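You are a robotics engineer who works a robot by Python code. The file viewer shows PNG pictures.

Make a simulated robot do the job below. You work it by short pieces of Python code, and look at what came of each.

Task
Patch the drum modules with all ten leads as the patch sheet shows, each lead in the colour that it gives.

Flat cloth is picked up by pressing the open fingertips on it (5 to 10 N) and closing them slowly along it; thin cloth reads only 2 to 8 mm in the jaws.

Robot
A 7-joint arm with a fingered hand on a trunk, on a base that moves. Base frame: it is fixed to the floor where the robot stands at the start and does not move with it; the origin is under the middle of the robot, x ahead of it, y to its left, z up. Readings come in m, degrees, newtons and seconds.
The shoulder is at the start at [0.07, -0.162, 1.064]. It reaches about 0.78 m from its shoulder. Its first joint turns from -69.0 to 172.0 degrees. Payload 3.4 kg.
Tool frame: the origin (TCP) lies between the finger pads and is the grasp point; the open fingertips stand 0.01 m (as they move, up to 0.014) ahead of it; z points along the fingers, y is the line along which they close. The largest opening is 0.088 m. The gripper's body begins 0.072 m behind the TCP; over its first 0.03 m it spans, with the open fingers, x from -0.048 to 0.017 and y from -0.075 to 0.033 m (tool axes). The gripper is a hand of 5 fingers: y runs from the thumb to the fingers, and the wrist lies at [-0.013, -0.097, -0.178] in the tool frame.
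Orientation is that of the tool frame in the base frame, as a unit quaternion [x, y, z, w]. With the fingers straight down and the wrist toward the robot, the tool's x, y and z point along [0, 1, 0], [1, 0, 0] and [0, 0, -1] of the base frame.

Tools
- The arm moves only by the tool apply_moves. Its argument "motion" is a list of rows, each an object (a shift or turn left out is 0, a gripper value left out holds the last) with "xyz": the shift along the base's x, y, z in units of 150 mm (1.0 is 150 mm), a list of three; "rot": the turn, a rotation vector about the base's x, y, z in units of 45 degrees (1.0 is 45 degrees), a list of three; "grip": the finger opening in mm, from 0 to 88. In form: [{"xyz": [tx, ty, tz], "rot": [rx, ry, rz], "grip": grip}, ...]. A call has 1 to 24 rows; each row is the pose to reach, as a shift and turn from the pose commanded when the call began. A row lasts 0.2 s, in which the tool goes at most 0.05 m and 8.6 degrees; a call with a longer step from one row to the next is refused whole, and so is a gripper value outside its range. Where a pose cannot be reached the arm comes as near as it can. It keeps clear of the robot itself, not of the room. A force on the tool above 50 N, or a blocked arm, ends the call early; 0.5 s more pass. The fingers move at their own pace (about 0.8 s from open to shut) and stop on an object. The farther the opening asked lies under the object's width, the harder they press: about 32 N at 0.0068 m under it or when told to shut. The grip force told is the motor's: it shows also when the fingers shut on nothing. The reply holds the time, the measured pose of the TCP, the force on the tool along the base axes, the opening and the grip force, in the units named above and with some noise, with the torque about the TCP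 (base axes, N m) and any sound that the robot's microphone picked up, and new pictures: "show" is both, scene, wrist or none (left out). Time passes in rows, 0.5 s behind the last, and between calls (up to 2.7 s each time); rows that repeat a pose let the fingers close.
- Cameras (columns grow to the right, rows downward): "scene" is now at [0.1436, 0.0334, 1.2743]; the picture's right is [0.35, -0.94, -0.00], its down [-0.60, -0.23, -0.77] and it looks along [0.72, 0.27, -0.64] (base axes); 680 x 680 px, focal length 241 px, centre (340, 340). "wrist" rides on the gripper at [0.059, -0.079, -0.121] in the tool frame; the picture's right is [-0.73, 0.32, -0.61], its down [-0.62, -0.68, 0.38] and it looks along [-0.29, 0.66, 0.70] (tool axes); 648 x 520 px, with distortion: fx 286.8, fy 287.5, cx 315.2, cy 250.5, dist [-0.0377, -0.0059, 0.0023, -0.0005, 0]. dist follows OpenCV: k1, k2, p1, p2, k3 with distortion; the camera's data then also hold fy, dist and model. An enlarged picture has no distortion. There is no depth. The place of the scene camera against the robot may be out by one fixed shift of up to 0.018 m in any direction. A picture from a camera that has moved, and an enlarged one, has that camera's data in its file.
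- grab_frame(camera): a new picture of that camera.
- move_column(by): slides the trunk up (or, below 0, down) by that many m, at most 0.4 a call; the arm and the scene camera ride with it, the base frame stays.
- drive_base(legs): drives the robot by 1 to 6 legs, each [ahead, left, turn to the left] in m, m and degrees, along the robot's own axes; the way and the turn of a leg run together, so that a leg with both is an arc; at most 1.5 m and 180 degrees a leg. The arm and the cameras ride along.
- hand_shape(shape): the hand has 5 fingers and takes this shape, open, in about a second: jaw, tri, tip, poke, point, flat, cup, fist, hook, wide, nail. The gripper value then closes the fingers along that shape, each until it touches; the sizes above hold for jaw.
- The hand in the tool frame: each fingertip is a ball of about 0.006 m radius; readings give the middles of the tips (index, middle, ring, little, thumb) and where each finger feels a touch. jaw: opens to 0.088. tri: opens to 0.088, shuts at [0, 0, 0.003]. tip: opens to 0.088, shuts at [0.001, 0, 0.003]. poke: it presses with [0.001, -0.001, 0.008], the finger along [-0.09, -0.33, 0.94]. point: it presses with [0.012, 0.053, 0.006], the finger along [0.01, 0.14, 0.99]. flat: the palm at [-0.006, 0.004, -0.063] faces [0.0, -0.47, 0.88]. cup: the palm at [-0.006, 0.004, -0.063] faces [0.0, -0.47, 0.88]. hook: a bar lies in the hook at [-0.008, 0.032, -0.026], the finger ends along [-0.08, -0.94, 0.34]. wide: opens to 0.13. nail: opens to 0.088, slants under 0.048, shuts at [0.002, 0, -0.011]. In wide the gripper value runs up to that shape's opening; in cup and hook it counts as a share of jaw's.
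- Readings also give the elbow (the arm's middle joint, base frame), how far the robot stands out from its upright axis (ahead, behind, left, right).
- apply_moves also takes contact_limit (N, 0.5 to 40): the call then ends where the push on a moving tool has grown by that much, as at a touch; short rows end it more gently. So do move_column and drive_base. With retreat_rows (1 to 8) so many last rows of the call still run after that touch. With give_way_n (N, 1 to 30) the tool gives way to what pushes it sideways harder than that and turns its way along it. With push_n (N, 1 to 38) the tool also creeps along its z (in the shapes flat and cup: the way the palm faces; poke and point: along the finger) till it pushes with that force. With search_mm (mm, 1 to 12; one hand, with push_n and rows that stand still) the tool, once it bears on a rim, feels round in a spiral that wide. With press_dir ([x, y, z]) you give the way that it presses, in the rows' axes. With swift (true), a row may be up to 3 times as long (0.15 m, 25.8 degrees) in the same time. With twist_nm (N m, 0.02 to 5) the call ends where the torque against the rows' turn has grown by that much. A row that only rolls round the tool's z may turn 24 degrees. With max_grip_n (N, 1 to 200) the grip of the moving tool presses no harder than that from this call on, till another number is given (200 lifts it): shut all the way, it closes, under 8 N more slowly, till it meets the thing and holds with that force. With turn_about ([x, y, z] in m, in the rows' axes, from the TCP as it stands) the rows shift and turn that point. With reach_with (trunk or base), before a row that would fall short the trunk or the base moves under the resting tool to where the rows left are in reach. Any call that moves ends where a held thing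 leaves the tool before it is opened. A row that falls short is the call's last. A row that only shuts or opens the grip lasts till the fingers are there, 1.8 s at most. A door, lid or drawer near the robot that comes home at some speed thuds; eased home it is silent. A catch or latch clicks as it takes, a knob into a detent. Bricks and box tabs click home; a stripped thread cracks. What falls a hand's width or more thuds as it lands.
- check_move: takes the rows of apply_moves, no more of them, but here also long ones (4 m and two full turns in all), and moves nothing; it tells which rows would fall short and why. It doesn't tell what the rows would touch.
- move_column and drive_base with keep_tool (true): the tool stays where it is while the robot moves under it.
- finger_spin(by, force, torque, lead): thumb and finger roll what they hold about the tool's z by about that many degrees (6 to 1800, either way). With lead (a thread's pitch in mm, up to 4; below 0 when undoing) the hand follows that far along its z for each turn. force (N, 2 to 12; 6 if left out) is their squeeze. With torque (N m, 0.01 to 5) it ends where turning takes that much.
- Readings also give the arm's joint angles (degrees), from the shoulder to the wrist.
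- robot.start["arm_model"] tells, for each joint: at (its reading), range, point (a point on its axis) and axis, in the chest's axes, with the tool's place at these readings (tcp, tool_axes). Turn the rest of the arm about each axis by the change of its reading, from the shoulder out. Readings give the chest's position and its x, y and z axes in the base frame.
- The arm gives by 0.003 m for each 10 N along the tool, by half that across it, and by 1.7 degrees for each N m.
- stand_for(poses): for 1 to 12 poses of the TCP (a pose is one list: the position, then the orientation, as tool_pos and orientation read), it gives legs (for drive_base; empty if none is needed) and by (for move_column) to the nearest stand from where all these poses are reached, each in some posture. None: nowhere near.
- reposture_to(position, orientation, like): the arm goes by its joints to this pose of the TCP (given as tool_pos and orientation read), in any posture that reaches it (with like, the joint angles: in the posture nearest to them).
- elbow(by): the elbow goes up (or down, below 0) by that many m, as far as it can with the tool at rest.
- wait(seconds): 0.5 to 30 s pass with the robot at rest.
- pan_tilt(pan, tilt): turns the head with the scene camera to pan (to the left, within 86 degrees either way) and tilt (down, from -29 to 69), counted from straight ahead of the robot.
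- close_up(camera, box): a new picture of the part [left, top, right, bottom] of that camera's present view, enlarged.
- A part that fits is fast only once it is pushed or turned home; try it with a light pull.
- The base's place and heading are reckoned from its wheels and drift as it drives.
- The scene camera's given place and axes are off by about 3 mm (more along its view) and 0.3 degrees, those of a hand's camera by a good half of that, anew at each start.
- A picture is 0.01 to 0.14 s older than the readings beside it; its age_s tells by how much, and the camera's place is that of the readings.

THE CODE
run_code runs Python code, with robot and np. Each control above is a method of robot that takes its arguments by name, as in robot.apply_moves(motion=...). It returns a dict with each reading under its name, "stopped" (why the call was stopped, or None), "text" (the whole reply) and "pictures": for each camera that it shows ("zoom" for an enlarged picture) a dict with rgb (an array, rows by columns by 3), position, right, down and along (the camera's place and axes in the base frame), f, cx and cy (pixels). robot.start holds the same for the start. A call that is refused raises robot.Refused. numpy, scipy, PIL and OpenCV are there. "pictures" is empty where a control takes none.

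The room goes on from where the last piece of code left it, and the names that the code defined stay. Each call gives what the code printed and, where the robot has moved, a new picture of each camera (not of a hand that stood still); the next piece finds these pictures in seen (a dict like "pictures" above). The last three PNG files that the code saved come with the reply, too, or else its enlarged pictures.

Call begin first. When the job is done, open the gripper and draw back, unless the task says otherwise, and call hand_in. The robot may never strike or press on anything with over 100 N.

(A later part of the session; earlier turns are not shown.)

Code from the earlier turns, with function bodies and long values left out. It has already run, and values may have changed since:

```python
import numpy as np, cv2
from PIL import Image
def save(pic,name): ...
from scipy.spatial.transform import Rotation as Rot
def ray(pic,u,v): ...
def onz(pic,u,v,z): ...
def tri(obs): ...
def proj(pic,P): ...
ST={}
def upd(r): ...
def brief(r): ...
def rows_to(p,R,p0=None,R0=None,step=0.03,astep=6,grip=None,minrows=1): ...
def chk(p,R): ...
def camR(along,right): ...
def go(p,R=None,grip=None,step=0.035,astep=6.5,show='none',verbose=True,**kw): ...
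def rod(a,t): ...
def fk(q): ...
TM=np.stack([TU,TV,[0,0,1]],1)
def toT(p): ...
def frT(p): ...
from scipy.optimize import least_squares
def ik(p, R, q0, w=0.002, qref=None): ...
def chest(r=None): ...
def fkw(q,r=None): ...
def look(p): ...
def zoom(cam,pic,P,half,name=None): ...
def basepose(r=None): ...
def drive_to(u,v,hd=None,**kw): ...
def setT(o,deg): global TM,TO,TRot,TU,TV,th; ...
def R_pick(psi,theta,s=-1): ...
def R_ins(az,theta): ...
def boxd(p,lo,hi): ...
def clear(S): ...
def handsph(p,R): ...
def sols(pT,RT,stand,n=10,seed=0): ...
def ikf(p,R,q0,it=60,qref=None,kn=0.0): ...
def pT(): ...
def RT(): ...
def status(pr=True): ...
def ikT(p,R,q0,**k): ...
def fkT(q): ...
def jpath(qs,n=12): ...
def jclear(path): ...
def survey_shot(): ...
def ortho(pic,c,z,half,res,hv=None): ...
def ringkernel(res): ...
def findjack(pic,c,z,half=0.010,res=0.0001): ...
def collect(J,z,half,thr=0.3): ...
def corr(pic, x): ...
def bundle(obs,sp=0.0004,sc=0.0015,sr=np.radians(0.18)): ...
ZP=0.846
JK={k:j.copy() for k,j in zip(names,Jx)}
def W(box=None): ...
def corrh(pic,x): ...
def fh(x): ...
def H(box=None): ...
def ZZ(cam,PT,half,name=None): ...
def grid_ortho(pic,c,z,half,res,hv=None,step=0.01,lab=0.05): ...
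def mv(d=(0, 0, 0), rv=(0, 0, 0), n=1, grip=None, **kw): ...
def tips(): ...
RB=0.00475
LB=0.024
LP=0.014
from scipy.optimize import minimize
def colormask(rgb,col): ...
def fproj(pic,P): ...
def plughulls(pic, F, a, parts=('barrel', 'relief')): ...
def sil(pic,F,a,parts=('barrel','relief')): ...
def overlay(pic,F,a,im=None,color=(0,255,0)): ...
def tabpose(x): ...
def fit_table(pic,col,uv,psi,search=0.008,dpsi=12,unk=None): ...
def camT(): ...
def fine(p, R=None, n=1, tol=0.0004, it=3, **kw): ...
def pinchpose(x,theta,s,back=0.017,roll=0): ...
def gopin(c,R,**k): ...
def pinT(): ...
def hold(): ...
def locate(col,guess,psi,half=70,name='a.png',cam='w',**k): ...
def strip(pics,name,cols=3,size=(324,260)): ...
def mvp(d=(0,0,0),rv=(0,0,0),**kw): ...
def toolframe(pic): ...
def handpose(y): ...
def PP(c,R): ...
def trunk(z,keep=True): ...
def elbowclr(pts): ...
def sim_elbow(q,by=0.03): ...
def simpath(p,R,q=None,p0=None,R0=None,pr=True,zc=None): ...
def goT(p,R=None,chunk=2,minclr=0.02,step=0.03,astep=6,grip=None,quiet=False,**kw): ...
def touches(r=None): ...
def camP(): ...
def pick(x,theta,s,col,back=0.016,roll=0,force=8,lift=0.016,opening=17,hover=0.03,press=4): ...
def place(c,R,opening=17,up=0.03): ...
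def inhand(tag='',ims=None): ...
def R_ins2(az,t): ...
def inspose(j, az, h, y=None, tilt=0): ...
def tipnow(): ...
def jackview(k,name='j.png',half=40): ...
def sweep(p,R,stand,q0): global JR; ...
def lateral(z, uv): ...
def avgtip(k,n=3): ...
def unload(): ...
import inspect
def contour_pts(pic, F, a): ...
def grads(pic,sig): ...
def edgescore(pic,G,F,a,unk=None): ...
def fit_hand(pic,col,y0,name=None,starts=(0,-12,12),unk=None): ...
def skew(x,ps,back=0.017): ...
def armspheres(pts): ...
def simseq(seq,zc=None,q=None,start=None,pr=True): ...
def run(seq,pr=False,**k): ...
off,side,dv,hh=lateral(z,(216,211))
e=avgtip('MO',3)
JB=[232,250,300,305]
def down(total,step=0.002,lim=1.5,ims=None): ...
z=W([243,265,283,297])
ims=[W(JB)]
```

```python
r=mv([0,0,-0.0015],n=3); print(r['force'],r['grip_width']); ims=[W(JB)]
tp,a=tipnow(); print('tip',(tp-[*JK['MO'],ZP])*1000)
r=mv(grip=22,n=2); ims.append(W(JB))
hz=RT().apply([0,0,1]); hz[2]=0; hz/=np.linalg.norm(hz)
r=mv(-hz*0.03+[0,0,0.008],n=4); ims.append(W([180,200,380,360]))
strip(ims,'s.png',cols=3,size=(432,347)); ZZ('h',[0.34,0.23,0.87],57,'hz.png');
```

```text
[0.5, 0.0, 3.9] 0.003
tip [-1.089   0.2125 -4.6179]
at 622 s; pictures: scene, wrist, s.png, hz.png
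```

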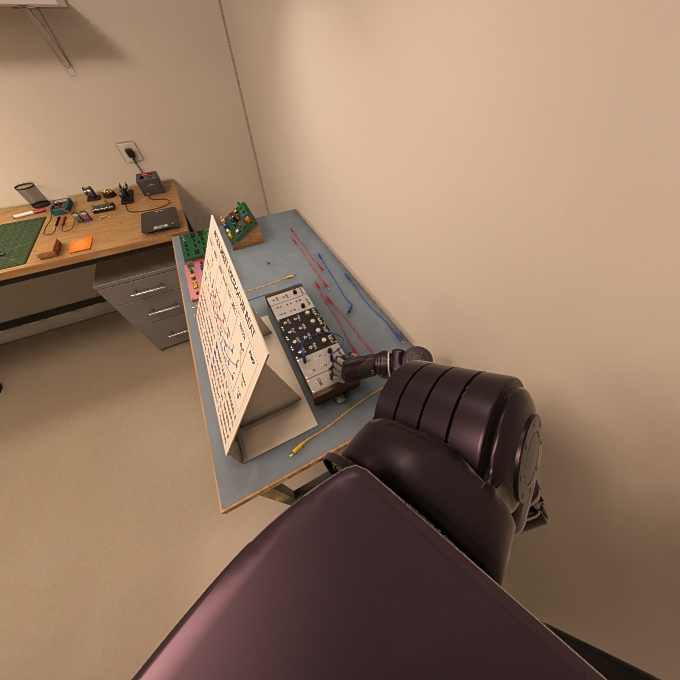

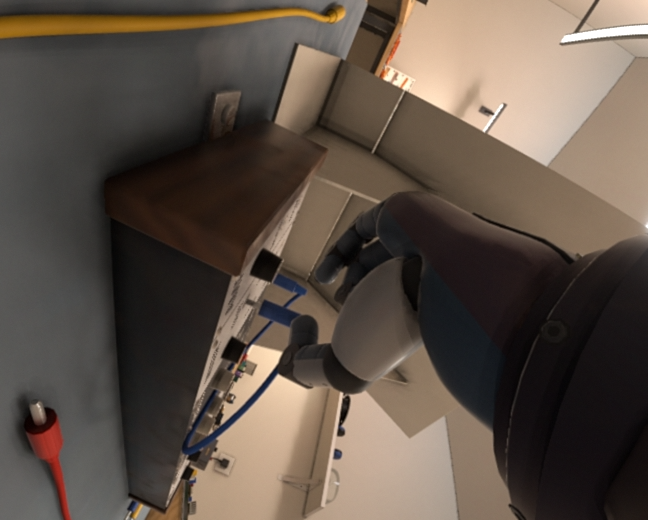

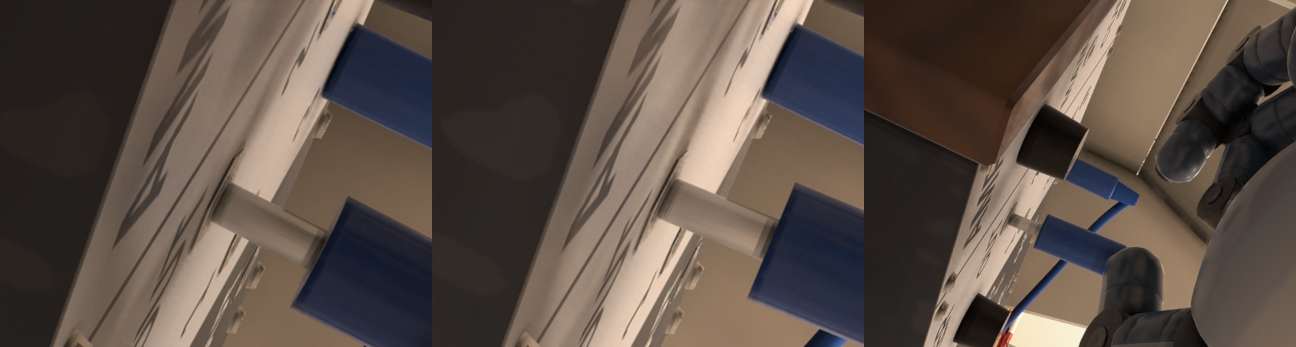

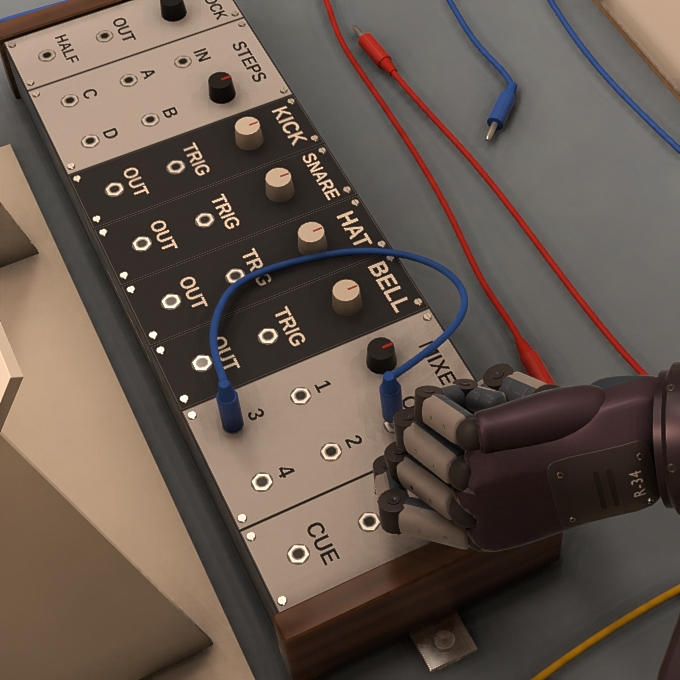

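```python
MO=JK['MO']
def RV(azy,tilt=0): return R_pick(azy+90,90+tilt,1)
seq=[(pT()+[0.005,-0.005,0.04],RT()),PP([0.36,0.18,0.94],R_pick(-85,135,1)),('z',1.37),PP([0.355,0.185,0.945],R_pick(-110,105,1)),([MO[0],MO[1],0.935],RV(135))]
print(simseq(seq+[([MO[0],MO[1],0.872],RV(135))]))
run(seq)
for sh in ('tri','tip'):
    r=upd(robot.hand_shape(shape=sh))
    for g in (20,9):
        r=mv(grip=g,n=2); print(sh,g,r['grip_width'],r['fingertips'])
    save(W([200,180,440,372]),sh+'.png')
```

```text
[0.357 0.166 0.917] [ -36.   15.   44.  121.  100.  -62. -146.] err 0.0000 arm {} hand {}
[0.359 0.189 0.934] [-24.  21.  45. 130.  75. -78. -99.] err 0.0000 arm {'wall': 0.059} hand {}
z 1.37 [ -23.   12.   36.  105.   73.  -66. -129.] err 0.0000 {}
[0.356 0.19  0.935] [-15.  13.  34. 109.  51. -80. -78.] err 0.0000 arm {} hand {}
[0.349 0.193 0.935] [-12.  11.  35. 109.  44. -81. -49.] err 0.0000 arm {} hand {}
[0.349 0.193 0.872] [-11.   9.  34.  96.  44. -71. -58.] err 0.0000 arm {} hand {'case': 0.018}
True
TCP [0.3596 0.1885 0.9337] elbow [ 0.4137 -0.1772  1.0844] J [ -23.   10.   38.  105.   72.  -68. -130.] 
   arm {'wall': 0.116, 'table': 0.222, 'case': 0.203, 'sheet': 0.197, 'lamp': 0.27} hand {'wall': 0.104, 'table': 0.126, 'case': 0.08, 'sheet': 0.113, 'lamp': 0.576}
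TCP [0.349  0.1915 0.9359] elbow [ 0.4577 -0.13    1.0997] J [-20.  23.  25. 110.  50. -69. -38.] 
   arm {'wall': 0.089, 'table': 0.249, 'case': 0.228, 'sheet': 0.177, 'lamp': 0.269} hand {'wall': 0.143, 'table': 0.128, 'case': 0.082, 'sheet': 0.103, 'lamp': 0.531}
tri 20 0.0184 [[0.0071, 0.0156, 0.0041], [-0.007, 0.0158, 0.0028], [-0.0204, -0.006, -0.0461], [-0.03, -0.0069, -0.0524], [0.0001, -0.0164, 0.0019]]
tri 9 0.0081 [[0.0072, 0.0095, 0.0035], [-0.0075, 0.0104, 0.0034], [-0.0206, -0.0054, -0.0475], [-0.03, -0.0069, -0.0524], [0.0, -0.01, 0.0017]]
tip 20 0.0194 [[0.0001, 0.0152, 0.003], [-0.0074, -0.0036, -0.0405], [-0.0215, -0.0062, -0.0458], [-0.0315, -0.0069, -0.0526], [0.0001, -0.0162, 0.0018]]
tip 9 0.0069 [[0.0007, 0.0093, 0.0033], [-0.0071, -0.0029, -0.0413], [-0.0209, -0.0058, -0.0464], [-0.0315, -0.0069, -0.0526], [0.0, -0.0085, 0.0022]]
at 644 s; pictures: scene, wrist, tri.png, tip.png
```

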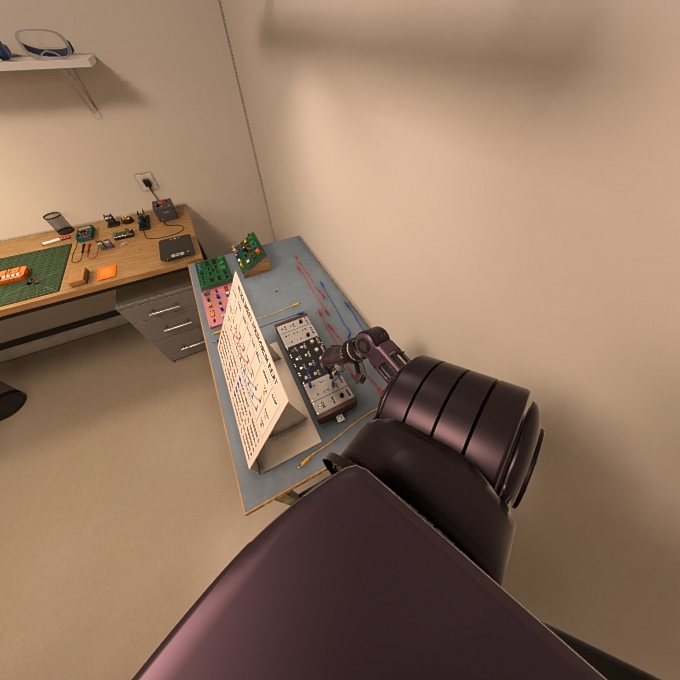

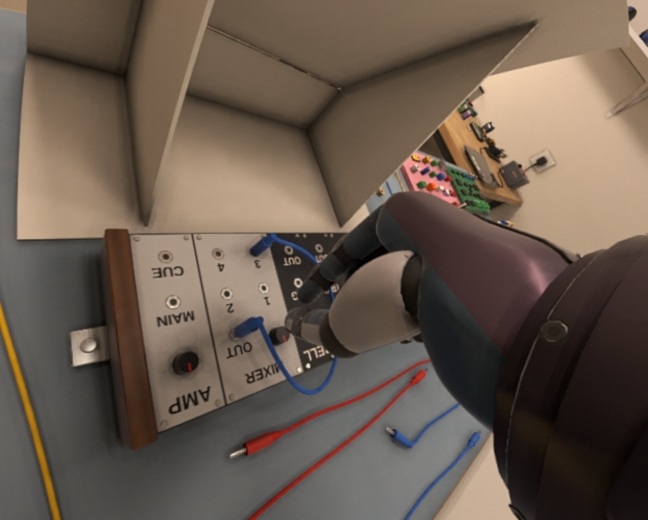

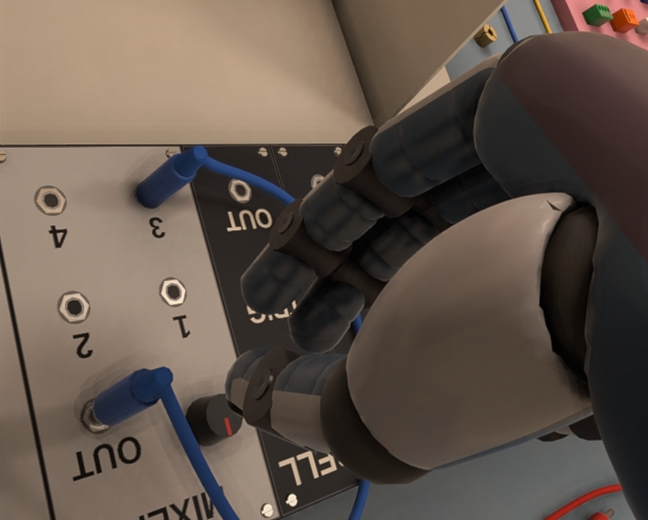

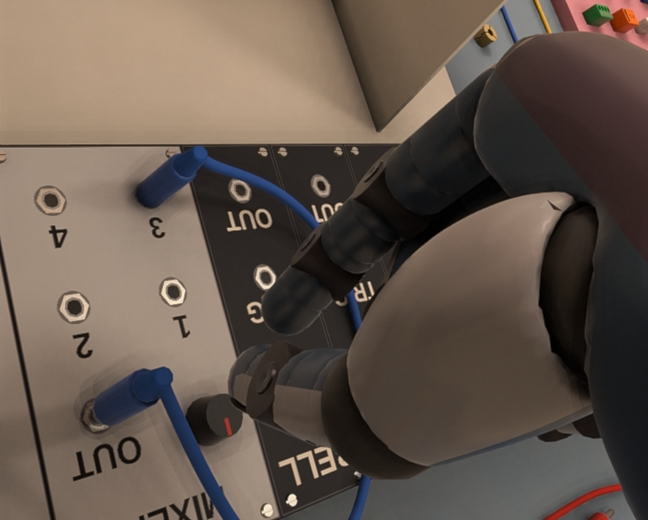

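```python
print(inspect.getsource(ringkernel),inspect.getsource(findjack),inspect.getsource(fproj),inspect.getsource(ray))
z=W([190,215,330,327])
for k in JK:
    uv=fproj(z,frT([*JK[k],ZP])[None])[0]
    if 20<uv[0]<628 and 20<uv[1]<500: print(k,uv.round(),findjack(z,JK[k],ZP,half=0.008),JK[k])
save(z,'z.png')
```

```text
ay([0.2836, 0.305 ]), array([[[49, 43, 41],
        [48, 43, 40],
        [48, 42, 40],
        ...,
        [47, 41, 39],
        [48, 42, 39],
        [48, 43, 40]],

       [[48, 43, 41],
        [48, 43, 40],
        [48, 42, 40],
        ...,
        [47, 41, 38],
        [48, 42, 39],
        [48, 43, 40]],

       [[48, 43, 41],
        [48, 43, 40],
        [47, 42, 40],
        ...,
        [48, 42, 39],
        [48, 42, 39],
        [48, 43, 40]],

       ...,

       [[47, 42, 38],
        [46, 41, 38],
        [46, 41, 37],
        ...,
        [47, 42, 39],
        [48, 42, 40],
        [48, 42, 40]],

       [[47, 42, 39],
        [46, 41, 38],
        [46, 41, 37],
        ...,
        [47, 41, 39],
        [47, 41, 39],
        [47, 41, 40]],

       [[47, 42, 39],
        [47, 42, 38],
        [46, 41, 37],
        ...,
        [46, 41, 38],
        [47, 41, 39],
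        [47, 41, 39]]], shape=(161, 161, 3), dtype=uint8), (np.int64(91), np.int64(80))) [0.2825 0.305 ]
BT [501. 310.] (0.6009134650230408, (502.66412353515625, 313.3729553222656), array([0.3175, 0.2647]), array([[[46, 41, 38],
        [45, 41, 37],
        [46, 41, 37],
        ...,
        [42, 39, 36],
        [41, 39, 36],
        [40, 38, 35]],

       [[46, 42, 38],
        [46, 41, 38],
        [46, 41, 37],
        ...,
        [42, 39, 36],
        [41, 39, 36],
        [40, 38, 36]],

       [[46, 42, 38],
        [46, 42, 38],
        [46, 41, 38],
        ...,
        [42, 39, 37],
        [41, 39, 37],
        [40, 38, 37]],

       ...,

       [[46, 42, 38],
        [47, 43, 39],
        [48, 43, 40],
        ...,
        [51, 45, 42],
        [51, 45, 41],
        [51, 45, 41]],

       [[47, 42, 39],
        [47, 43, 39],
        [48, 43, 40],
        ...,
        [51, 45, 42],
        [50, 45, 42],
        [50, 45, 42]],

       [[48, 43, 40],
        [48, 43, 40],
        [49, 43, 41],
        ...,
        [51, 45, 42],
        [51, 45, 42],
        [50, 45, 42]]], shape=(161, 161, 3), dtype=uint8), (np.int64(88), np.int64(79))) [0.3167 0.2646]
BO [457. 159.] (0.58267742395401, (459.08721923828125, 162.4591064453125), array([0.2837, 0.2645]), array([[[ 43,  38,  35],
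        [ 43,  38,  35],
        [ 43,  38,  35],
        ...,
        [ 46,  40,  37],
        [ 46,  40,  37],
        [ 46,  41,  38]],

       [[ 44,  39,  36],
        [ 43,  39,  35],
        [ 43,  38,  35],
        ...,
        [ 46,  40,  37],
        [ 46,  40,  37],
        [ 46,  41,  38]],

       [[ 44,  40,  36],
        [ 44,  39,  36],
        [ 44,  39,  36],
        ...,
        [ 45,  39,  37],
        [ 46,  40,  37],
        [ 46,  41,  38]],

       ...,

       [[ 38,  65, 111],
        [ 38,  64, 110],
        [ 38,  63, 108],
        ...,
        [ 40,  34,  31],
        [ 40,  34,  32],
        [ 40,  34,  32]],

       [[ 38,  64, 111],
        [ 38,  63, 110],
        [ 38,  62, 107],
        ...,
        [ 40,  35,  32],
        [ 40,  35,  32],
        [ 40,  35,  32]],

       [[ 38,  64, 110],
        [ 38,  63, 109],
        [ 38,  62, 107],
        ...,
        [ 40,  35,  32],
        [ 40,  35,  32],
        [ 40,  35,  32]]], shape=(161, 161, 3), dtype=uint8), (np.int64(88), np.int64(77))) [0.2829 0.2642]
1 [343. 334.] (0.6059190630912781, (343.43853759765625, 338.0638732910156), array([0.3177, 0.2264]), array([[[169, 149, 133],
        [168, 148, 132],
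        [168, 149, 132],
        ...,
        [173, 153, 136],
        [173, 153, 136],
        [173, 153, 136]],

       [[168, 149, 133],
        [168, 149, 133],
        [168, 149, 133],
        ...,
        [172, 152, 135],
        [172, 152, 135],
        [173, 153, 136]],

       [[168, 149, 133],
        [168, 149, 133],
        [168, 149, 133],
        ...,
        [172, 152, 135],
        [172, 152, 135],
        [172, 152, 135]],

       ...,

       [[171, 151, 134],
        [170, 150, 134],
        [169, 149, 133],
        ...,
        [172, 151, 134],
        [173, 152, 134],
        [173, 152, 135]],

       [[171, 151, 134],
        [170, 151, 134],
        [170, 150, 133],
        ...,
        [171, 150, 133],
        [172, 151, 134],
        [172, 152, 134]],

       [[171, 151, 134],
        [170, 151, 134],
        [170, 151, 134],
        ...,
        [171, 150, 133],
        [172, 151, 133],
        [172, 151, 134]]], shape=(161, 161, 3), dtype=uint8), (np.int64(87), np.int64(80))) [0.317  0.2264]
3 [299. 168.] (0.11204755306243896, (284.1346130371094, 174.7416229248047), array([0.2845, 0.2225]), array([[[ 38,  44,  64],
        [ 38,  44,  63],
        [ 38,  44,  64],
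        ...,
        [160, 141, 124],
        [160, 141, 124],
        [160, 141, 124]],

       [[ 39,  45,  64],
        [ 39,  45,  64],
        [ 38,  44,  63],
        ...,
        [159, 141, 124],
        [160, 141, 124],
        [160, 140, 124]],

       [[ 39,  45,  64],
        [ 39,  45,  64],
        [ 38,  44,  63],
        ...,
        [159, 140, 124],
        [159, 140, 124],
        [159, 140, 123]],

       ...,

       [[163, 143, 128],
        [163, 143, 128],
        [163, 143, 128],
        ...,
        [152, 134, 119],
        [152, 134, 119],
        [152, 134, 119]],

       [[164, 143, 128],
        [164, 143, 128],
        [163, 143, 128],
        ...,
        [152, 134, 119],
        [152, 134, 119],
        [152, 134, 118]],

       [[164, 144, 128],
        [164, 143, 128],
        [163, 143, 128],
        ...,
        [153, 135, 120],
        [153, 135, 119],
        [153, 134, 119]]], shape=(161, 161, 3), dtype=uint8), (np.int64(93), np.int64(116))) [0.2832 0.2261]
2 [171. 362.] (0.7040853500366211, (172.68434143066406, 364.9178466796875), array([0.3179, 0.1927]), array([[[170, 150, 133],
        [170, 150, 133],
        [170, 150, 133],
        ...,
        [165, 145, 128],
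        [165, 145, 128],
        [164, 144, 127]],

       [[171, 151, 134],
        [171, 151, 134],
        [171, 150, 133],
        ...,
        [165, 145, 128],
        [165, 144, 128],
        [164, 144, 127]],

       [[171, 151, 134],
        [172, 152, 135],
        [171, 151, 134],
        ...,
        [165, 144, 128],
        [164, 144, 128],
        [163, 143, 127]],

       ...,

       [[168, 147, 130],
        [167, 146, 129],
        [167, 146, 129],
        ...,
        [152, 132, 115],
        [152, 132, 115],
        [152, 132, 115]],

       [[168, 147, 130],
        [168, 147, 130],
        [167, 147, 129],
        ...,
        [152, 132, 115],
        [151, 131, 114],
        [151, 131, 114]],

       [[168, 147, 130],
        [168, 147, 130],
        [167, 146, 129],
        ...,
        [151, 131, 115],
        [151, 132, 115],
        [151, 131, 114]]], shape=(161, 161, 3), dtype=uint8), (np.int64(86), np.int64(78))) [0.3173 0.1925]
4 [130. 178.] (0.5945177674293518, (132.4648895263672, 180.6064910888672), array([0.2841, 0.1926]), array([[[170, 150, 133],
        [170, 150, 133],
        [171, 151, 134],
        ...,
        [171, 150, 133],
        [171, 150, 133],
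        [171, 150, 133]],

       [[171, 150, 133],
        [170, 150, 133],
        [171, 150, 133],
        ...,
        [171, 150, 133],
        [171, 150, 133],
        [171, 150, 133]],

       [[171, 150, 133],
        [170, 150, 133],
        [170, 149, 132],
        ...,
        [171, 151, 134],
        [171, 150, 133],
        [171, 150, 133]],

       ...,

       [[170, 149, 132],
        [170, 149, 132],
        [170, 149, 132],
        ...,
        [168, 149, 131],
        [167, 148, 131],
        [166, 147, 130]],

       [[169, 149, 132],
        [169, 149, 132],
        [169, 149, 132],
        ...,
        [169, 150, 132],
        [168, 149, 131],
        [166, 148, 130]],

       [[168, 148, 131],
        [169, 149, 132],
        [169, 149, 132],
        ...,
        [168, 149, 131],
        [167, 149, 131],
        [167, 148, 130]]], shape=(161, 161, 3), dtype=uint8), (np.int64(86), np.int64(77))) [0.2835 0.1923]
at 644 s; pictures: z.png
```

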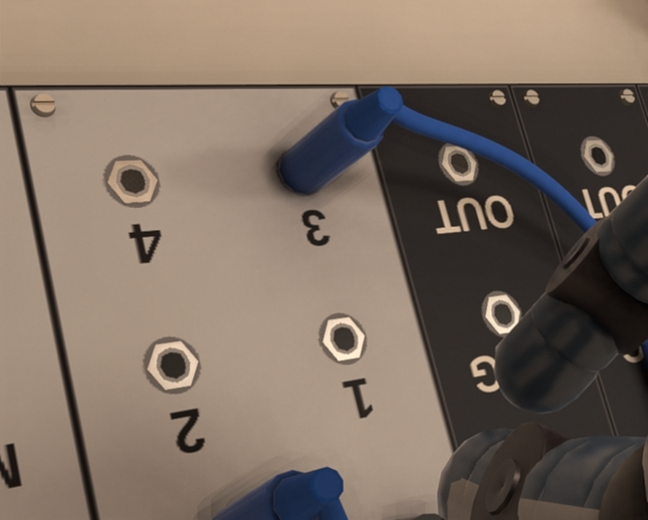

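```python
PB=[195,205,365,341]
def shiftpic(pic,x):
    q=dict(pic); Rr=Rot.from_rotvec(x[3:6]); c=np.array(pic['position'])+0.17*np.array(pic['along'])
    q['position']=c+Rr.apply(np.array(pic['position'])-c)+x[:3]
    for k in ('right','down','along'): q[k]=Rr.apply(pic[k])
    return q
def panelcam(box=None,thr=0.42,half=0.0085,pr=False,pic=None):
    z=W(PB if box is None else box) if pic is None else pic; obs=[]
    for k in JK:
        if k in SEAT: continue
        uv=fproj(z,frT([*JK[k],ZP])[None])[0]
        if 25<uv[0]<623 and 25<uv[1]<495:
            o=findjack(z,JK[k],ZP,half=half)
            if o[0]>thr: obs.append((k,np.array(o[1]),o[0]))
    if not obs: print('no jacks'); z['n']=0; z['obs']={}; return z
    P_=np.array([frT([*JK[k],ZP]) for k,_,_ in obs]); U=np.array([u for _,u,_ in obs]); sp=z['f']*0.00015/0.17
    f=lambda x:np.r_[((fproj(shiftpic(z,x),P_)-U)/sp).ravel(),x[:3]/0.0012,x[3:]/0.004]
    s=least_squares(f,np.zeros(6),loss='soft_l1',x_scale=0.001); z2=shiftpic(z,s.x); z2['n']=len(obs); z2['obs']={k:u for k,u,_ in obs}
    if pr: print('panel',[k for k,_,_ in obs],'shift',(s.x[:3]@TM*1000).round(1),np.degrees(s.x[3:]).round(2),'res',np.abs(s.fun[:-6]).max().round(1))
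    return z2
def toolT(pic):
    pt,Rt=toolframe(pic); return toT(pt),TRot.inv()*Rt
SEAT={'3':'b'}
def standpose(k,x):
    a=np.array([x[0],x[1],-1.]); a/=np.linalg.norm(a); hole=np.array([JK[k][0]+x[3],JK[k][1]+x[4],ZP]); return frT(hole-a*x[2]),TM@a
def fit_stand(pic,k,col,h0=0.009):
    m=colormask(pic['rgb'],col); m=cv2.morphologyEx(m,cv2.MORPH_CLOSE,np.ones((7,7),'uint8')); w=(m*2-1).astype('float32')
    S=np.array([0.03,0.03,0.001,0.0003,0.0003]); A=sil(pic,*standpose(k,[0,0,h0,0,0])).sum()/255
    def pri(x): return (x[3]**2+x[4]**2)/0.0004**2+(x[0]**2+x[1]**2)/0.12**2
    def nm(f,x0,kk): 
        o=minimize(lambda y:f(x0+y*S),np.zeros(5),method='Nelder-Mead',options=dict(initial_simplex=np.vstack([np.zeros(5),kk*np.eye(5)]),xatol=0.04,fatol=0.05,maxfev=400)); return o.fun,x0+o.x*S
    f,x=nm(lambda x:-float(cv2.sumElems(w*sil(pic,*standpose(k,x)))[0])/255/A*150+pri(x),np.array([0,0,h0,0,0.]),1.5)
    q=-f/150; G=grads(pic,1.6)
    f,x=nm(lambda x:-edgescore(pic,G,*standpose(k,x))*0.5-float(cv2.sumElems(w*sil(pic,*standpose(k,x)))[0])/255/A*150+pri(x),x,0.4)
    return x,q
r=mv(grip=20,n=1)
z=panelcam([190,225,320,352],pr=True); xs,q=fit_stand(z,'MO','b'); print(xs,q)
Image.fromarray(overlay(z,*standpose('MO',xs))).save('z.png')
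```

```text
panel ['HO', 'BT', 'BO', '1', '2', '4'] shift [-0.6 -0.4  0.3] [0.05 0.01 0.16] res 0.5
[ 0.0338  0.1084  0.0152 -0.0001  0.0002] 0.48957197002598574
at 645 s; pictures: scene, wrist, z.png
```

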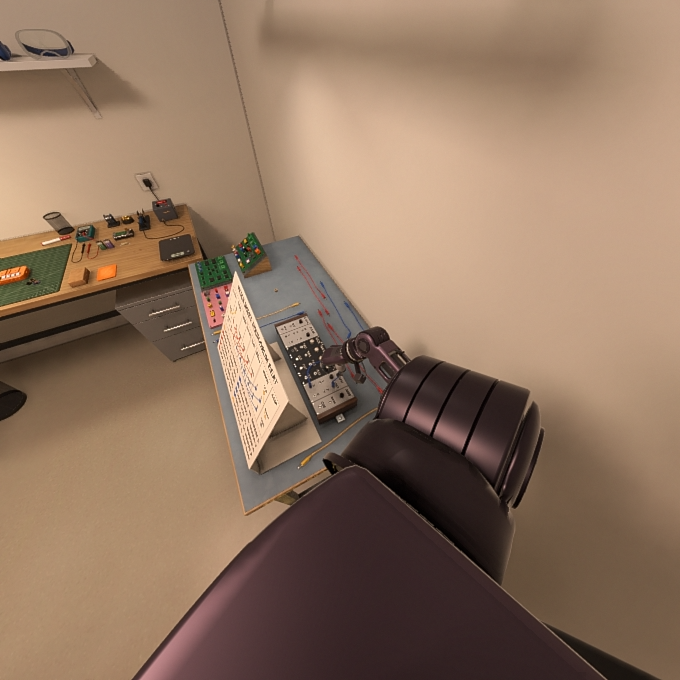

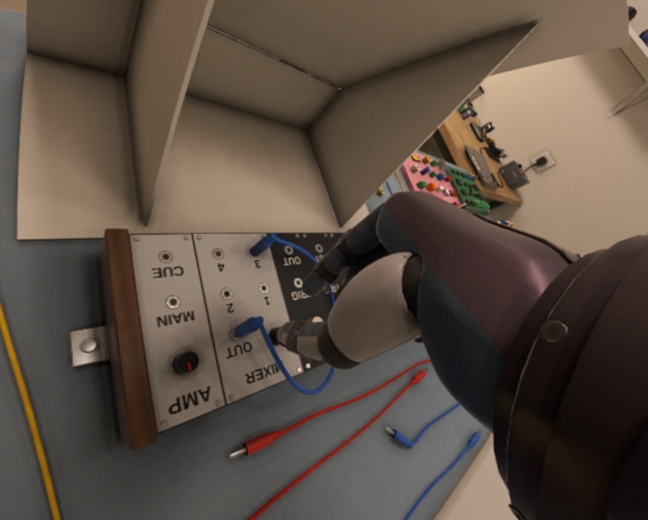

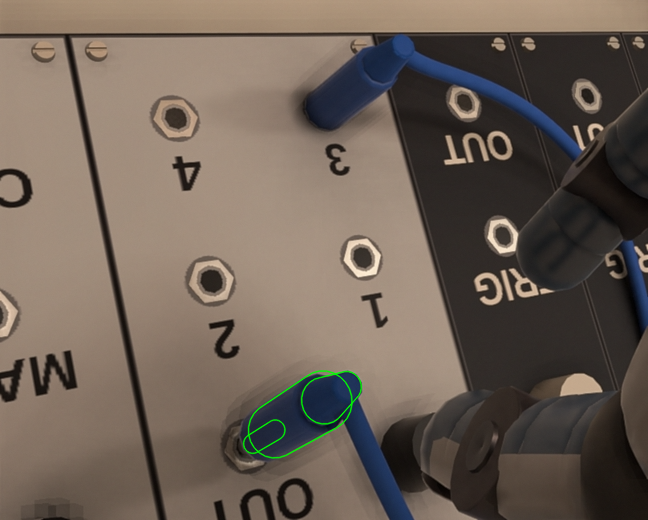

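```python
def fit_stand(pic,k,col,h0=0.0095,sh=0.001):
    m=colormask(pic['rgb'],col); m=cv2.morphologyEx(m,cv2.MORPH_CLOSE,np.ones((7,7),'uint8')); w=(m*2-1).astype('float32')
    S=np.array([0.02,0.02,0.0007,0.0003,0.0003]); A=sil(pic,*standpose(k,[0,0,h0,0,0])).sum()/255
    def pri(x): return (x[3]**2+x[4]**2)/0.0004**2+(x[0]**2+x[1]**2)/0.07**2+((x[2]-h0)/sh)**2
    def nm(f,x0,kk): 
        o=minimize(lambda y:f(x0+y*S),np.zeros(5),method='Nelder-Mead',options=dict(initial_simplex=np.vstack([np.zeros(5),kk*np.eye(5)]),xatol=0.04,fatol=0.05,maxfev=400)); return o.fun,x0+o.x*S
    cs=lambda x:float(cv2.sumElems(w*sil(pic,*standpose(k,x)))[0])/255/A
    f,x=nm(lambda x:-cs(x)*150+pri(x),np.array([0,0,h0,0,0.]),1.5)
    G=grads(pic,1.6)
    f,x=nm(lambda x:-edgescore(pic,G,*standpose(k,x))*0.5-cs(x)*150+pri(x),x,0.4)
    return x,cs(x)
PT=np.array([0.0003,0,0.0025])
R=RV(135); pc,Rc=toolT(z)
r=mv(np.array([*MO,0.902])-pc,(R*Rc.inv()).as_rotvec(degrees=True),n=5,contact_limit=3)
z=panelcam([205,230,335,334],pr=True); xs,q=fit_stand(z,'MO','b'); print(xs,q)
Image.fromarray(np.hstack([z['rgb'],overlay(z,*standpose('MO',xs))])).save('z.png')
```

```text
panel ['BO', '1', '2', '4'] shift [ 1.6  0.6 -0.5] [ 0.05 -0.05  0.05] res 0.4
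[ 0.0439  0.0364  0.0096 -0.0003  0.    ] 0.582579587271394
at 646 s; pictures: scene, wrist, z.png
```

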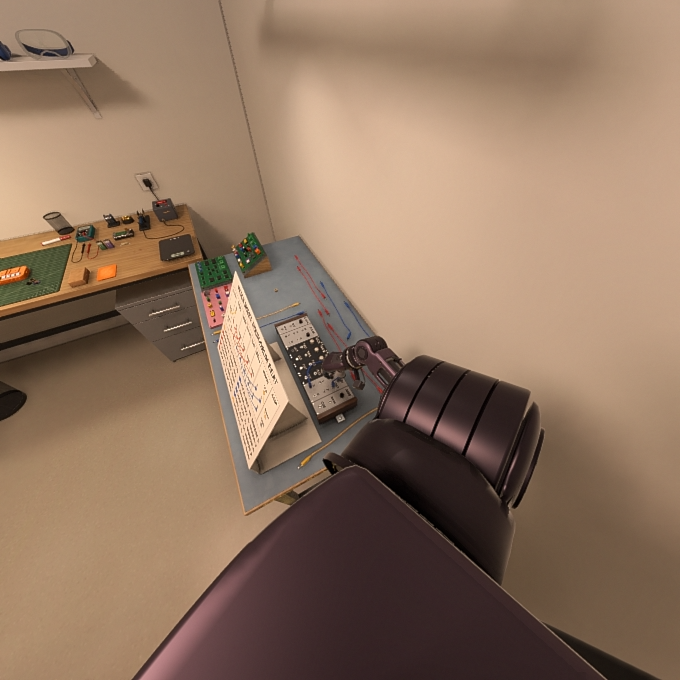

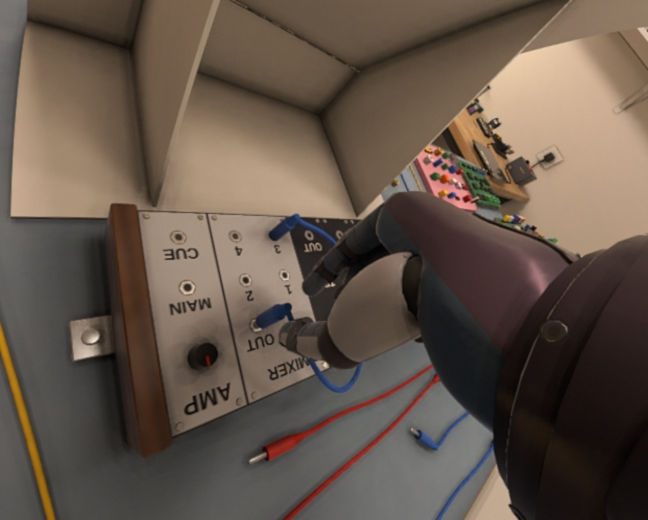

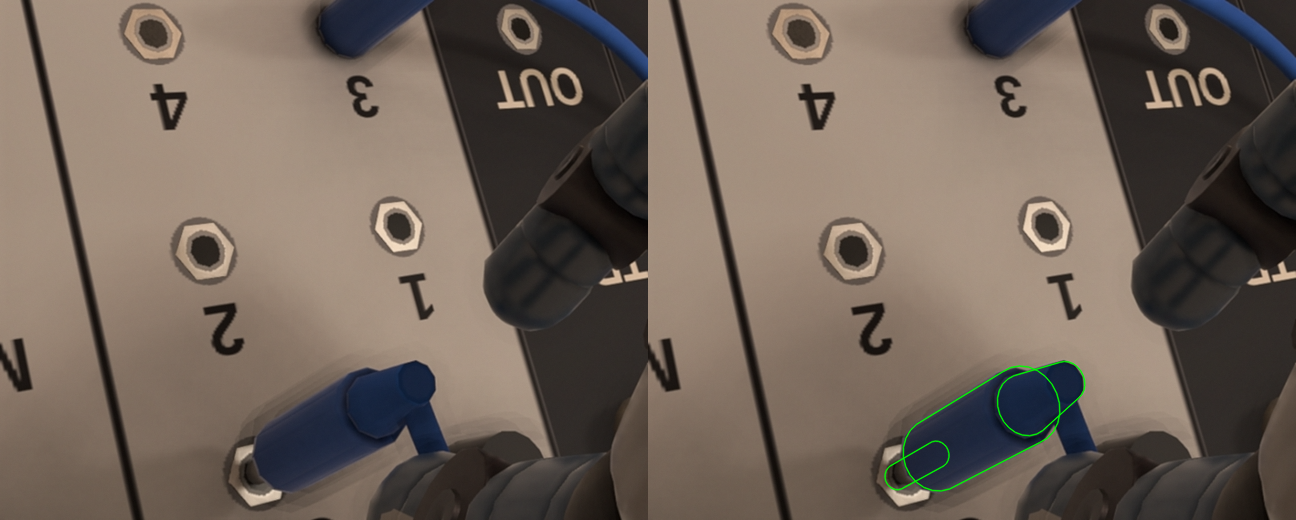

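```python
F,a=standpose('MO',xs); c=toT(F-a*0.016); pc,Rc=toolT(z); d=c-(pc+Rc.apply(PT)); print(d)
r=mv([d[0],d[1],0],n=2); r=mv([0,0,d[2]],n=6,contact_limit=3); print(r['stopped'],r['force'],touches())
z=panelcam([225,235,355,339],pr=True); pc,Rc=toolT(z); d=c-(pc+Rc.apply(PT)); print('err',d*1000)
ims=[z]
if np.linalg.norm(d[:2])>0.0004: r=mv(d,n=2)
r=mv(grip=0,n=5,max_grip_n=5); hold(); print(r['force']); ims.append(W([225,235,355,339]))
strip(ims,'s.png',cols=2,size=(648,520))
```

```text
[-0.002  -0.001  -0.0288]
None [0.1, 0.1, -0.6] none
panel ['1', '2'] shift [ 1.4 -0.7 -0.4] [ 0.02 -0.01  0.03] res 0.3
err [ 0.8109  0.5914 -0.0226]
grip 0.006 5.1 [0.0018, 0.0098, 0.003] [-0.0003, -0.0075, 0.0026] ['touch: [[0.0004, 0.0056, 0.0026], -, -, -, [0.0001, -0.0044, 0.0033]]']
[0.9, 0.2, 0.0]
at 651 s; pictures: scene, wrist, s.png
```

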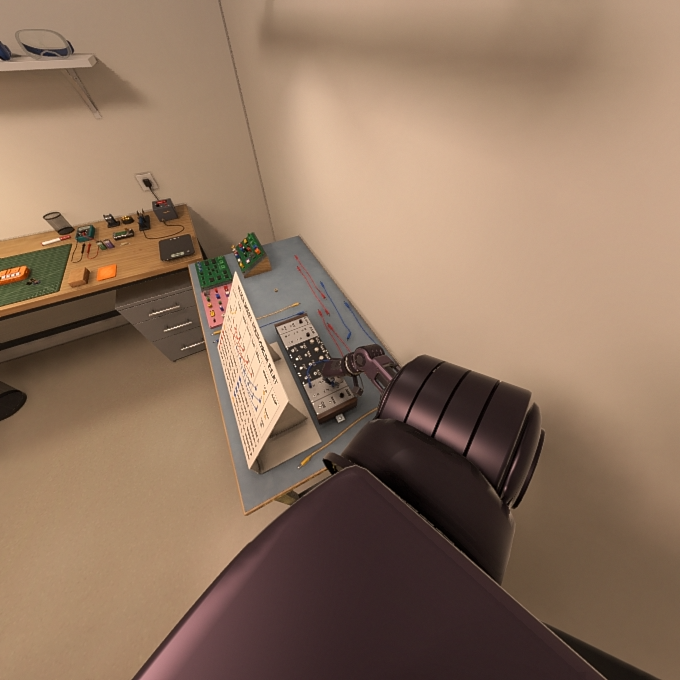

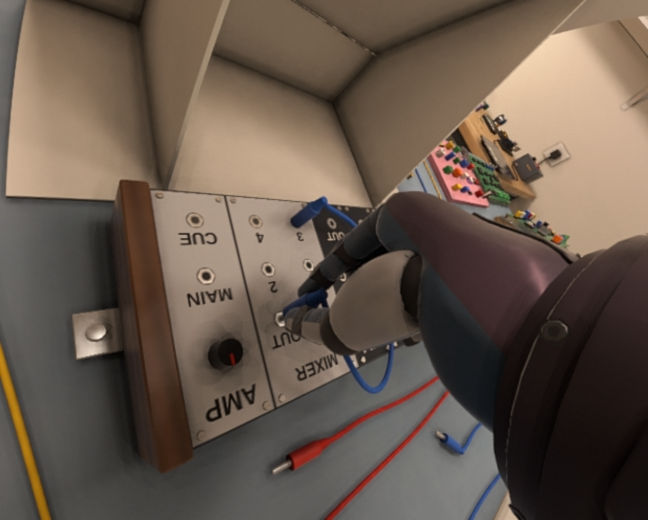

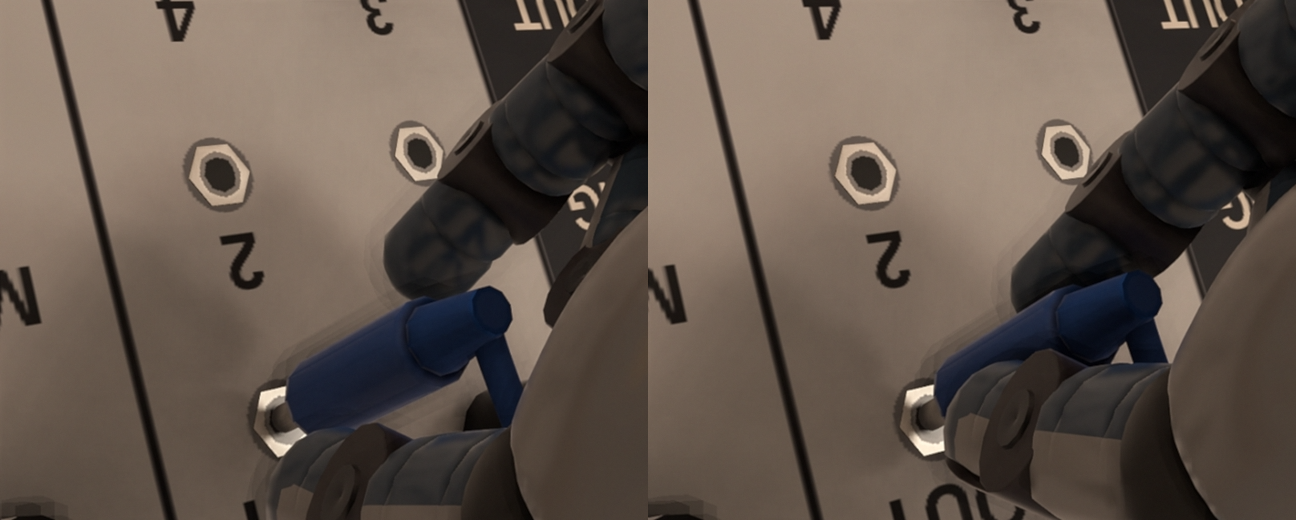

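```python
VB=[255,270,345,342]
r=mv(grip=0,n=5,max_grip_n=14); hold(); print(r['force'])
z=panelcam([225,235,355,339],pr=True); pc,Rc=toolT(z); hole=Rc.inv().apply(np.array([*MO,ZP])-pc); print('hole in tool',hole*1000)
ims=[W(VB)]
r=mv([0,0,0.012],n=6); print(r['force'],r['stopped']); hold(); ims.append(W(VB))
r=mv([0,0,0.02],n=3); hold(); zz=W(VB); ims.append(zz)
strip(ims,'s.png',cols=3,size=(432,347)); save(zz,'z.png')
```

```text
grip 0.0064 7.0 [0.0018, 0.0098, 0.003] [0.0031, -0.0088, 0.0025] ['touch: [[0.0011, 0.0065, 0.0023], -, -, -, [0.0021, -0.0038, 0.0031]]']
[0.5, -0.6, 0.7]
panel ['1', '2'] shift [ 1.5 -0.7 -0.4] [ 0.02 -0.02  0.03] res 0.3
hole in tool [-1.7844 -0.4545 28.3203]
[-0.2, 0.6, 0.2] None
grip 0.0046 5.9 [0.0018, 0.0098, 0.003] [0.0004, -0.0081, 0.003] ['touch: [[-0.0002, 0.0068, 0.0033], -, -, -, [0.0002, -0.0028, 0.0035]]']
grip 0.0046 6.7 [0.0018, 0.0098, 0.003] [0.0004, -0.0081, 0.003] ['touch: [[-0.0006, 0.0072, 0.0038], -, -, -, [-0.0015, -0.0031, 0.003]]']
at 655 s; pictures: scene, wrist, s.png, z.png
```

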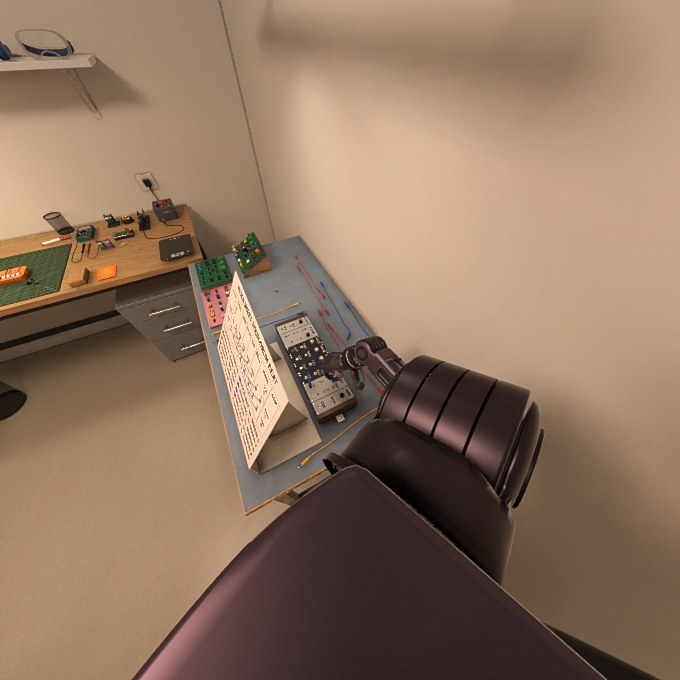

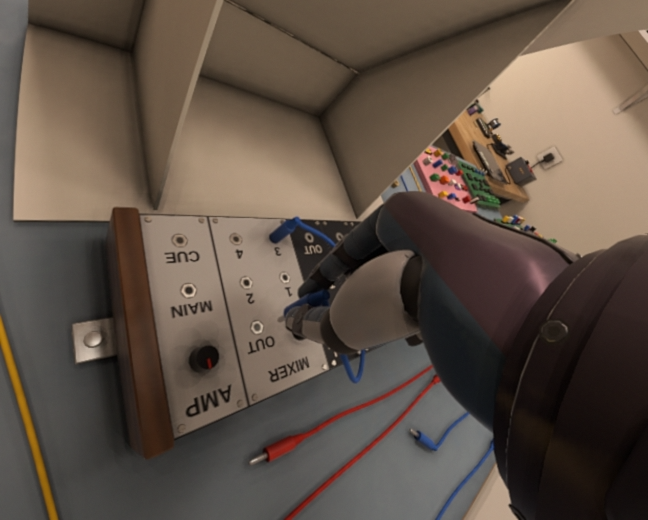

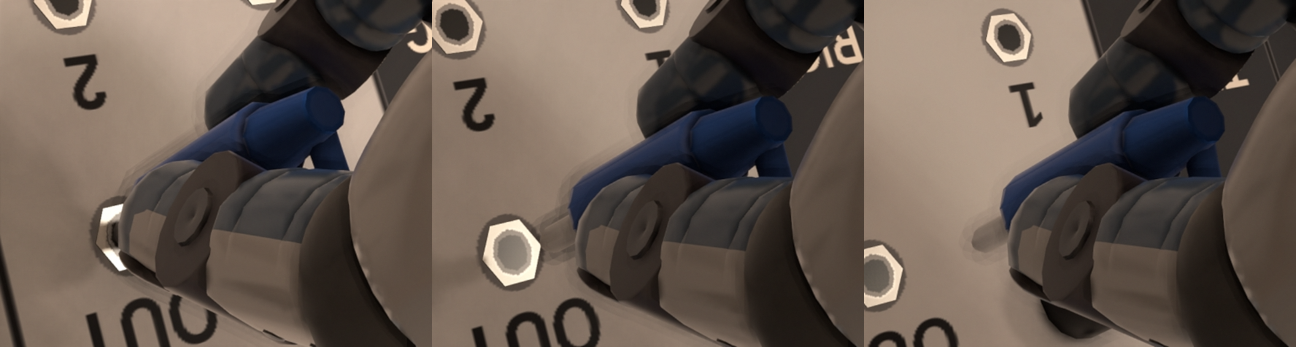

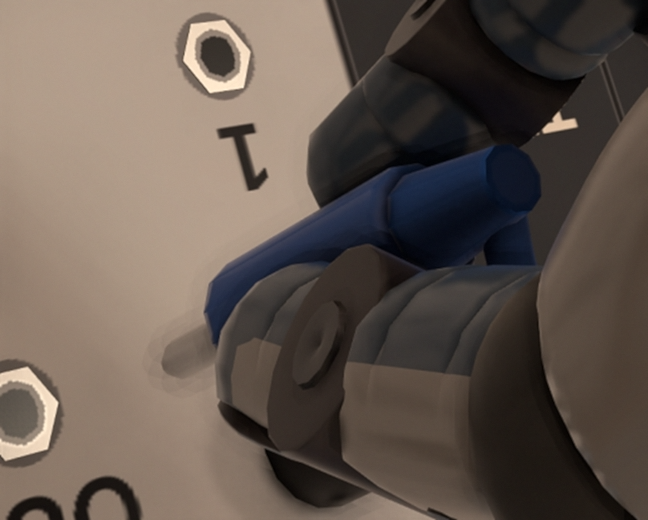

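```python
def contour_pts(pic,F,a,top=False):
    o=np.array(pic['position']); vw=o-F; vp=vw-a*(vw@a); n=vp/np.linalg.norm(vp); b=np.cross(a,n); P=[];T=[]
    def line(s0,r0,s1,r1,k):
        for sg in (1,-1):
            for t in np.linspace(0.05,0.95,k):
                r_=r0+(r1-r0)*t; P.append(F+a*(s0+(s1-s0)*t)+sg*b*r_+n*r_*r_/np.linalg.norm(vp)); T.append(a*(s1-s0)+sg*b*(r1-r0))
    def arc(s,r_,t0,t1,k):
        for t in np.radians(np.linspace(t0,t1,k)): P.append(F+a*s+r_*(np.cos(t)*n+np.sin(t)*b)); T.append(-np.sin(t)*n+np.cos(t)*b)
    steep=-(vw@a)/np.linalg.norm(vw)>0.55
    line(0,RB,-LB,RB,22); arc(0,RB,-75,75,14); arc(-LB,RB,-75,75,12)
    if steep:
        line(0.008,0.00175,LP-0.0018,0.00175,6); arc(LP-0.0016,0.00175,-70,70,7); line(-LB-0.002,0.0034,-LB-0.010,0.0023,6); arc(-LB-0.010,0.0023,0,340,16)
    else:
        line(0.0015,0.00175,LP-0.0018,0.00175,14); line(LP-0.0015,0.00175,LP,0.0006,2)
        if vw@a>0: arc(0,RB,105,150,4); arc(0,RB,-150,-105,4)
        for t in (-0.0004,0,0.0004): P.append(F+a*LP+b*t); T.append(b)
    P=np.array(P);T=np.array(T); T/=np.linalg.norm(T,axis=1)[:,None]
    p=fproj(pic,P); t=fproj(pic,P+T*1e-4)-p; t/=np.linalg.norm(t,axis=1)[:,None]+1e-9
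    return p,np.c_[-t[:,1],t[:,0]]
UNKV=np.zeros((520,648),'uint8'); cv2.fillPoly(UNKV,[np.array([[205,520],[205,350],[235,280],[290,248],[370,232],[440,255],[520,255],[560,130],[648,60],[648,520]])],1)
def vpose(x):
    a=np.array([x[2],x[3],1.]); a/=np.linalg.norm(a); return np.array([x[0],x[1],0.003])+a*x[4],a
def fit_vert(pic,col,s0=0.016,ss=0.0007,x0=None,name=None):
    m=colormask(pic['rgb'],col); m=cv2.morphologyEx(m,cv2.MORPH_CLOSE,np.ones((11,11),'uint8')); U_=(UNKV>0)&(m<0.7)
    w=np.where(U_,0,m*2-1).astype('float32'); pt,Rt=toolframe(pic); G=grads(pic,2.0)
    ft=np.array(ST['r']['fingertips']); ym=ST.get('ym',lambda ft:(ft[0][1]+ft[4][1])/2)(ft)
    S=np.array([0.0007,0.0007,0.03,0.03,0.0007])
    def pose(x): F,a=vpose(x); return pt+Rt.apply(F),Rt.apply(a)
    pri=lambda x:((x[1]-ym)/0.001)**2+(x[0]/0.003)**2+((x[4]-s0)/ss)**2+(x[2]**2+x[3]**2)/0.2**2
    cs=lambda x:float(cv2.sumElems(w*sil(pic,*pose(x)))[0])/255/150
    def nm(f,x0,kk): 
        o=minimize(lambda y:f(x0+y*S),np.zeros(5),method='Nelder-Mead',options=dict(initial_simplex=np.vstack([np.zeros(5),kk*np.eye(5)]),xatol=0.04,fatol=0.05,maxfev=500)); return o.fun,x0+o.x*S
    f,x=nm(lambda x:-cs(x)+pri(x),np.array([0,ym,0,0,s0]) if x0 is None else x0,1.5)
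    for k in (0.5,0.4): f,x=nm(lambda x:-cs(x)*0.5-edgescore(pic,G,*pose(x),U_)+pri(x),x,k)
    im=overlay(pic,*pose(x)); F,a=vpose(x); ST['xv']=x; ST['tipv']=F+a*LP; ST['av']=a
    if name: Image.fromarray(im).save(name)
    print('vert fit',(x*[1000,1000,57.3,57.3,1000]).round(1),'tip',(ST['tipv']*1000).round(1),round(-f))
    return x,im
xv,im=fit_vert(zz,'b',name='z.png')
```

```text
vert fit [-1.   1.4 -2.8 -2.8 15.6] tip [-2.4 -0.  32.5] 210
at 655 s; pictures: z.png
```

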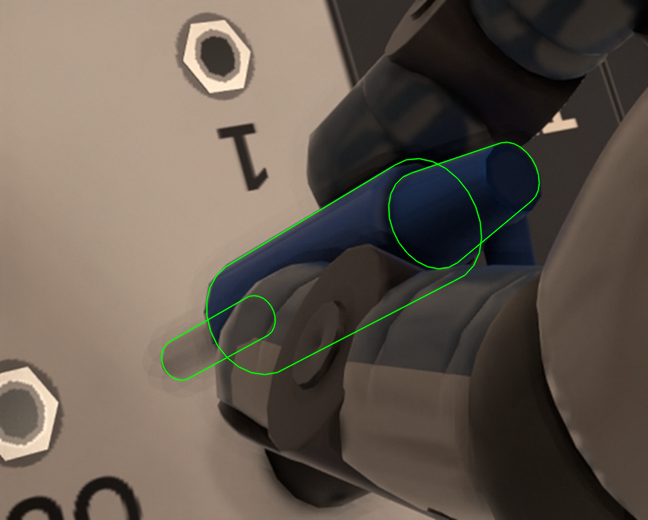

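```python
def vpose_at(k,h,azy=135,straight=True):
    R=RV(azy)
    if straight: R=Rot.from_rotvec(np.cross(R.apply(ST['av']),[0,0,-1.]))*R
    return np.array([*JK[k],ZP+h])-R.apply(ST['tipv']),R
p,R=vpose_at('SO',0.045)
seq=[([pT()[0],pT()[1],p[2]],R),([0.31,0.29,p[2]],R),('z',1.31),(p,R),vpose_at('SO',0.012)]
print(simseq(seq+[vpose_at('SO',-0.014)]))
run(seq,step=0.025)
z=panelcam([225,235,355,339],pr=True); zz=W(VB); xv,im=fit_vert(zz,'b',x0=ST['xv']); hold()
strip([z,im],'s.png',cols=2,size=(648,520))
```

```text
[0.348 0.191 0.924] [-20.  23.  25. 105.  56. -65. -42.] err 0.0000 arm {} hand {}
[0.31  0.29  0.924] [  1.  26.  15.  87.  51. -65. -41.] err 0.0000 arm {} hand {}
z 1.31 [  2.  29.  17.  98.  51. -74. -32.] err 0.0000 {}
[0.283 0.344 0.924] [ 14.  28.  11.  85.  48. -72. -34.] err 0.0000 arm {} hand {}
[0.283 0.344 0.891] [ 14.  27.  10.  79.  49. -68. -38.] err 0.0000 arm {} hand {}
[0.283 0.344 0.865] [ 14.  25.  10.  74.  49. -64. -42.] err 0.0000 arm {} hand {'case': 0.01}
True
TCP [0.3082 0.2899 0.9244] elbow [ 0.4347 -0.0251  1.0446] J [  2.  28.  18.  98.  50. -75. -32.] 
   arm {'wall': 0.112, 'table': 0.178, 'case': 0.166, 'sheet': 0.146, 'lamp': 0.324} hand {'wall': 0.172, 'table': 0.116, 'case': 0.07, 'sheet': 0.066, 'lamp': 0.548}
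TCP [0.2808 0.344  0.8901] elbow [0.4218 0.0261 1.0594] J [ 13.  30.   5.  80.  52. -64. -34.] 
   arm {'wall': 0.125, 'table': 0.191, 'case': 0.155, 'sheet': 0.124, 'lamp': 0.326} hand {'wall': 0.2, 'table': 0.082, 'case': 0.036, 'sheet': 0.038, 'lamp': 0.583}
no jacks
vert fit [-1.3  0.  -3.4 -3.6 16.1] tip [-3.1 -1.9 33. ] 152
grip 0.0043 6.0 [0.0018, 0.0089, 0.003] [0.0, -0.009, 0.0035] ['touch: [[0.0, 0.005, 0.0024], -, -, -, [0.0, -0.0042, 0.003]]']
at 662 s; pictures: scene, wrist, s.png
```

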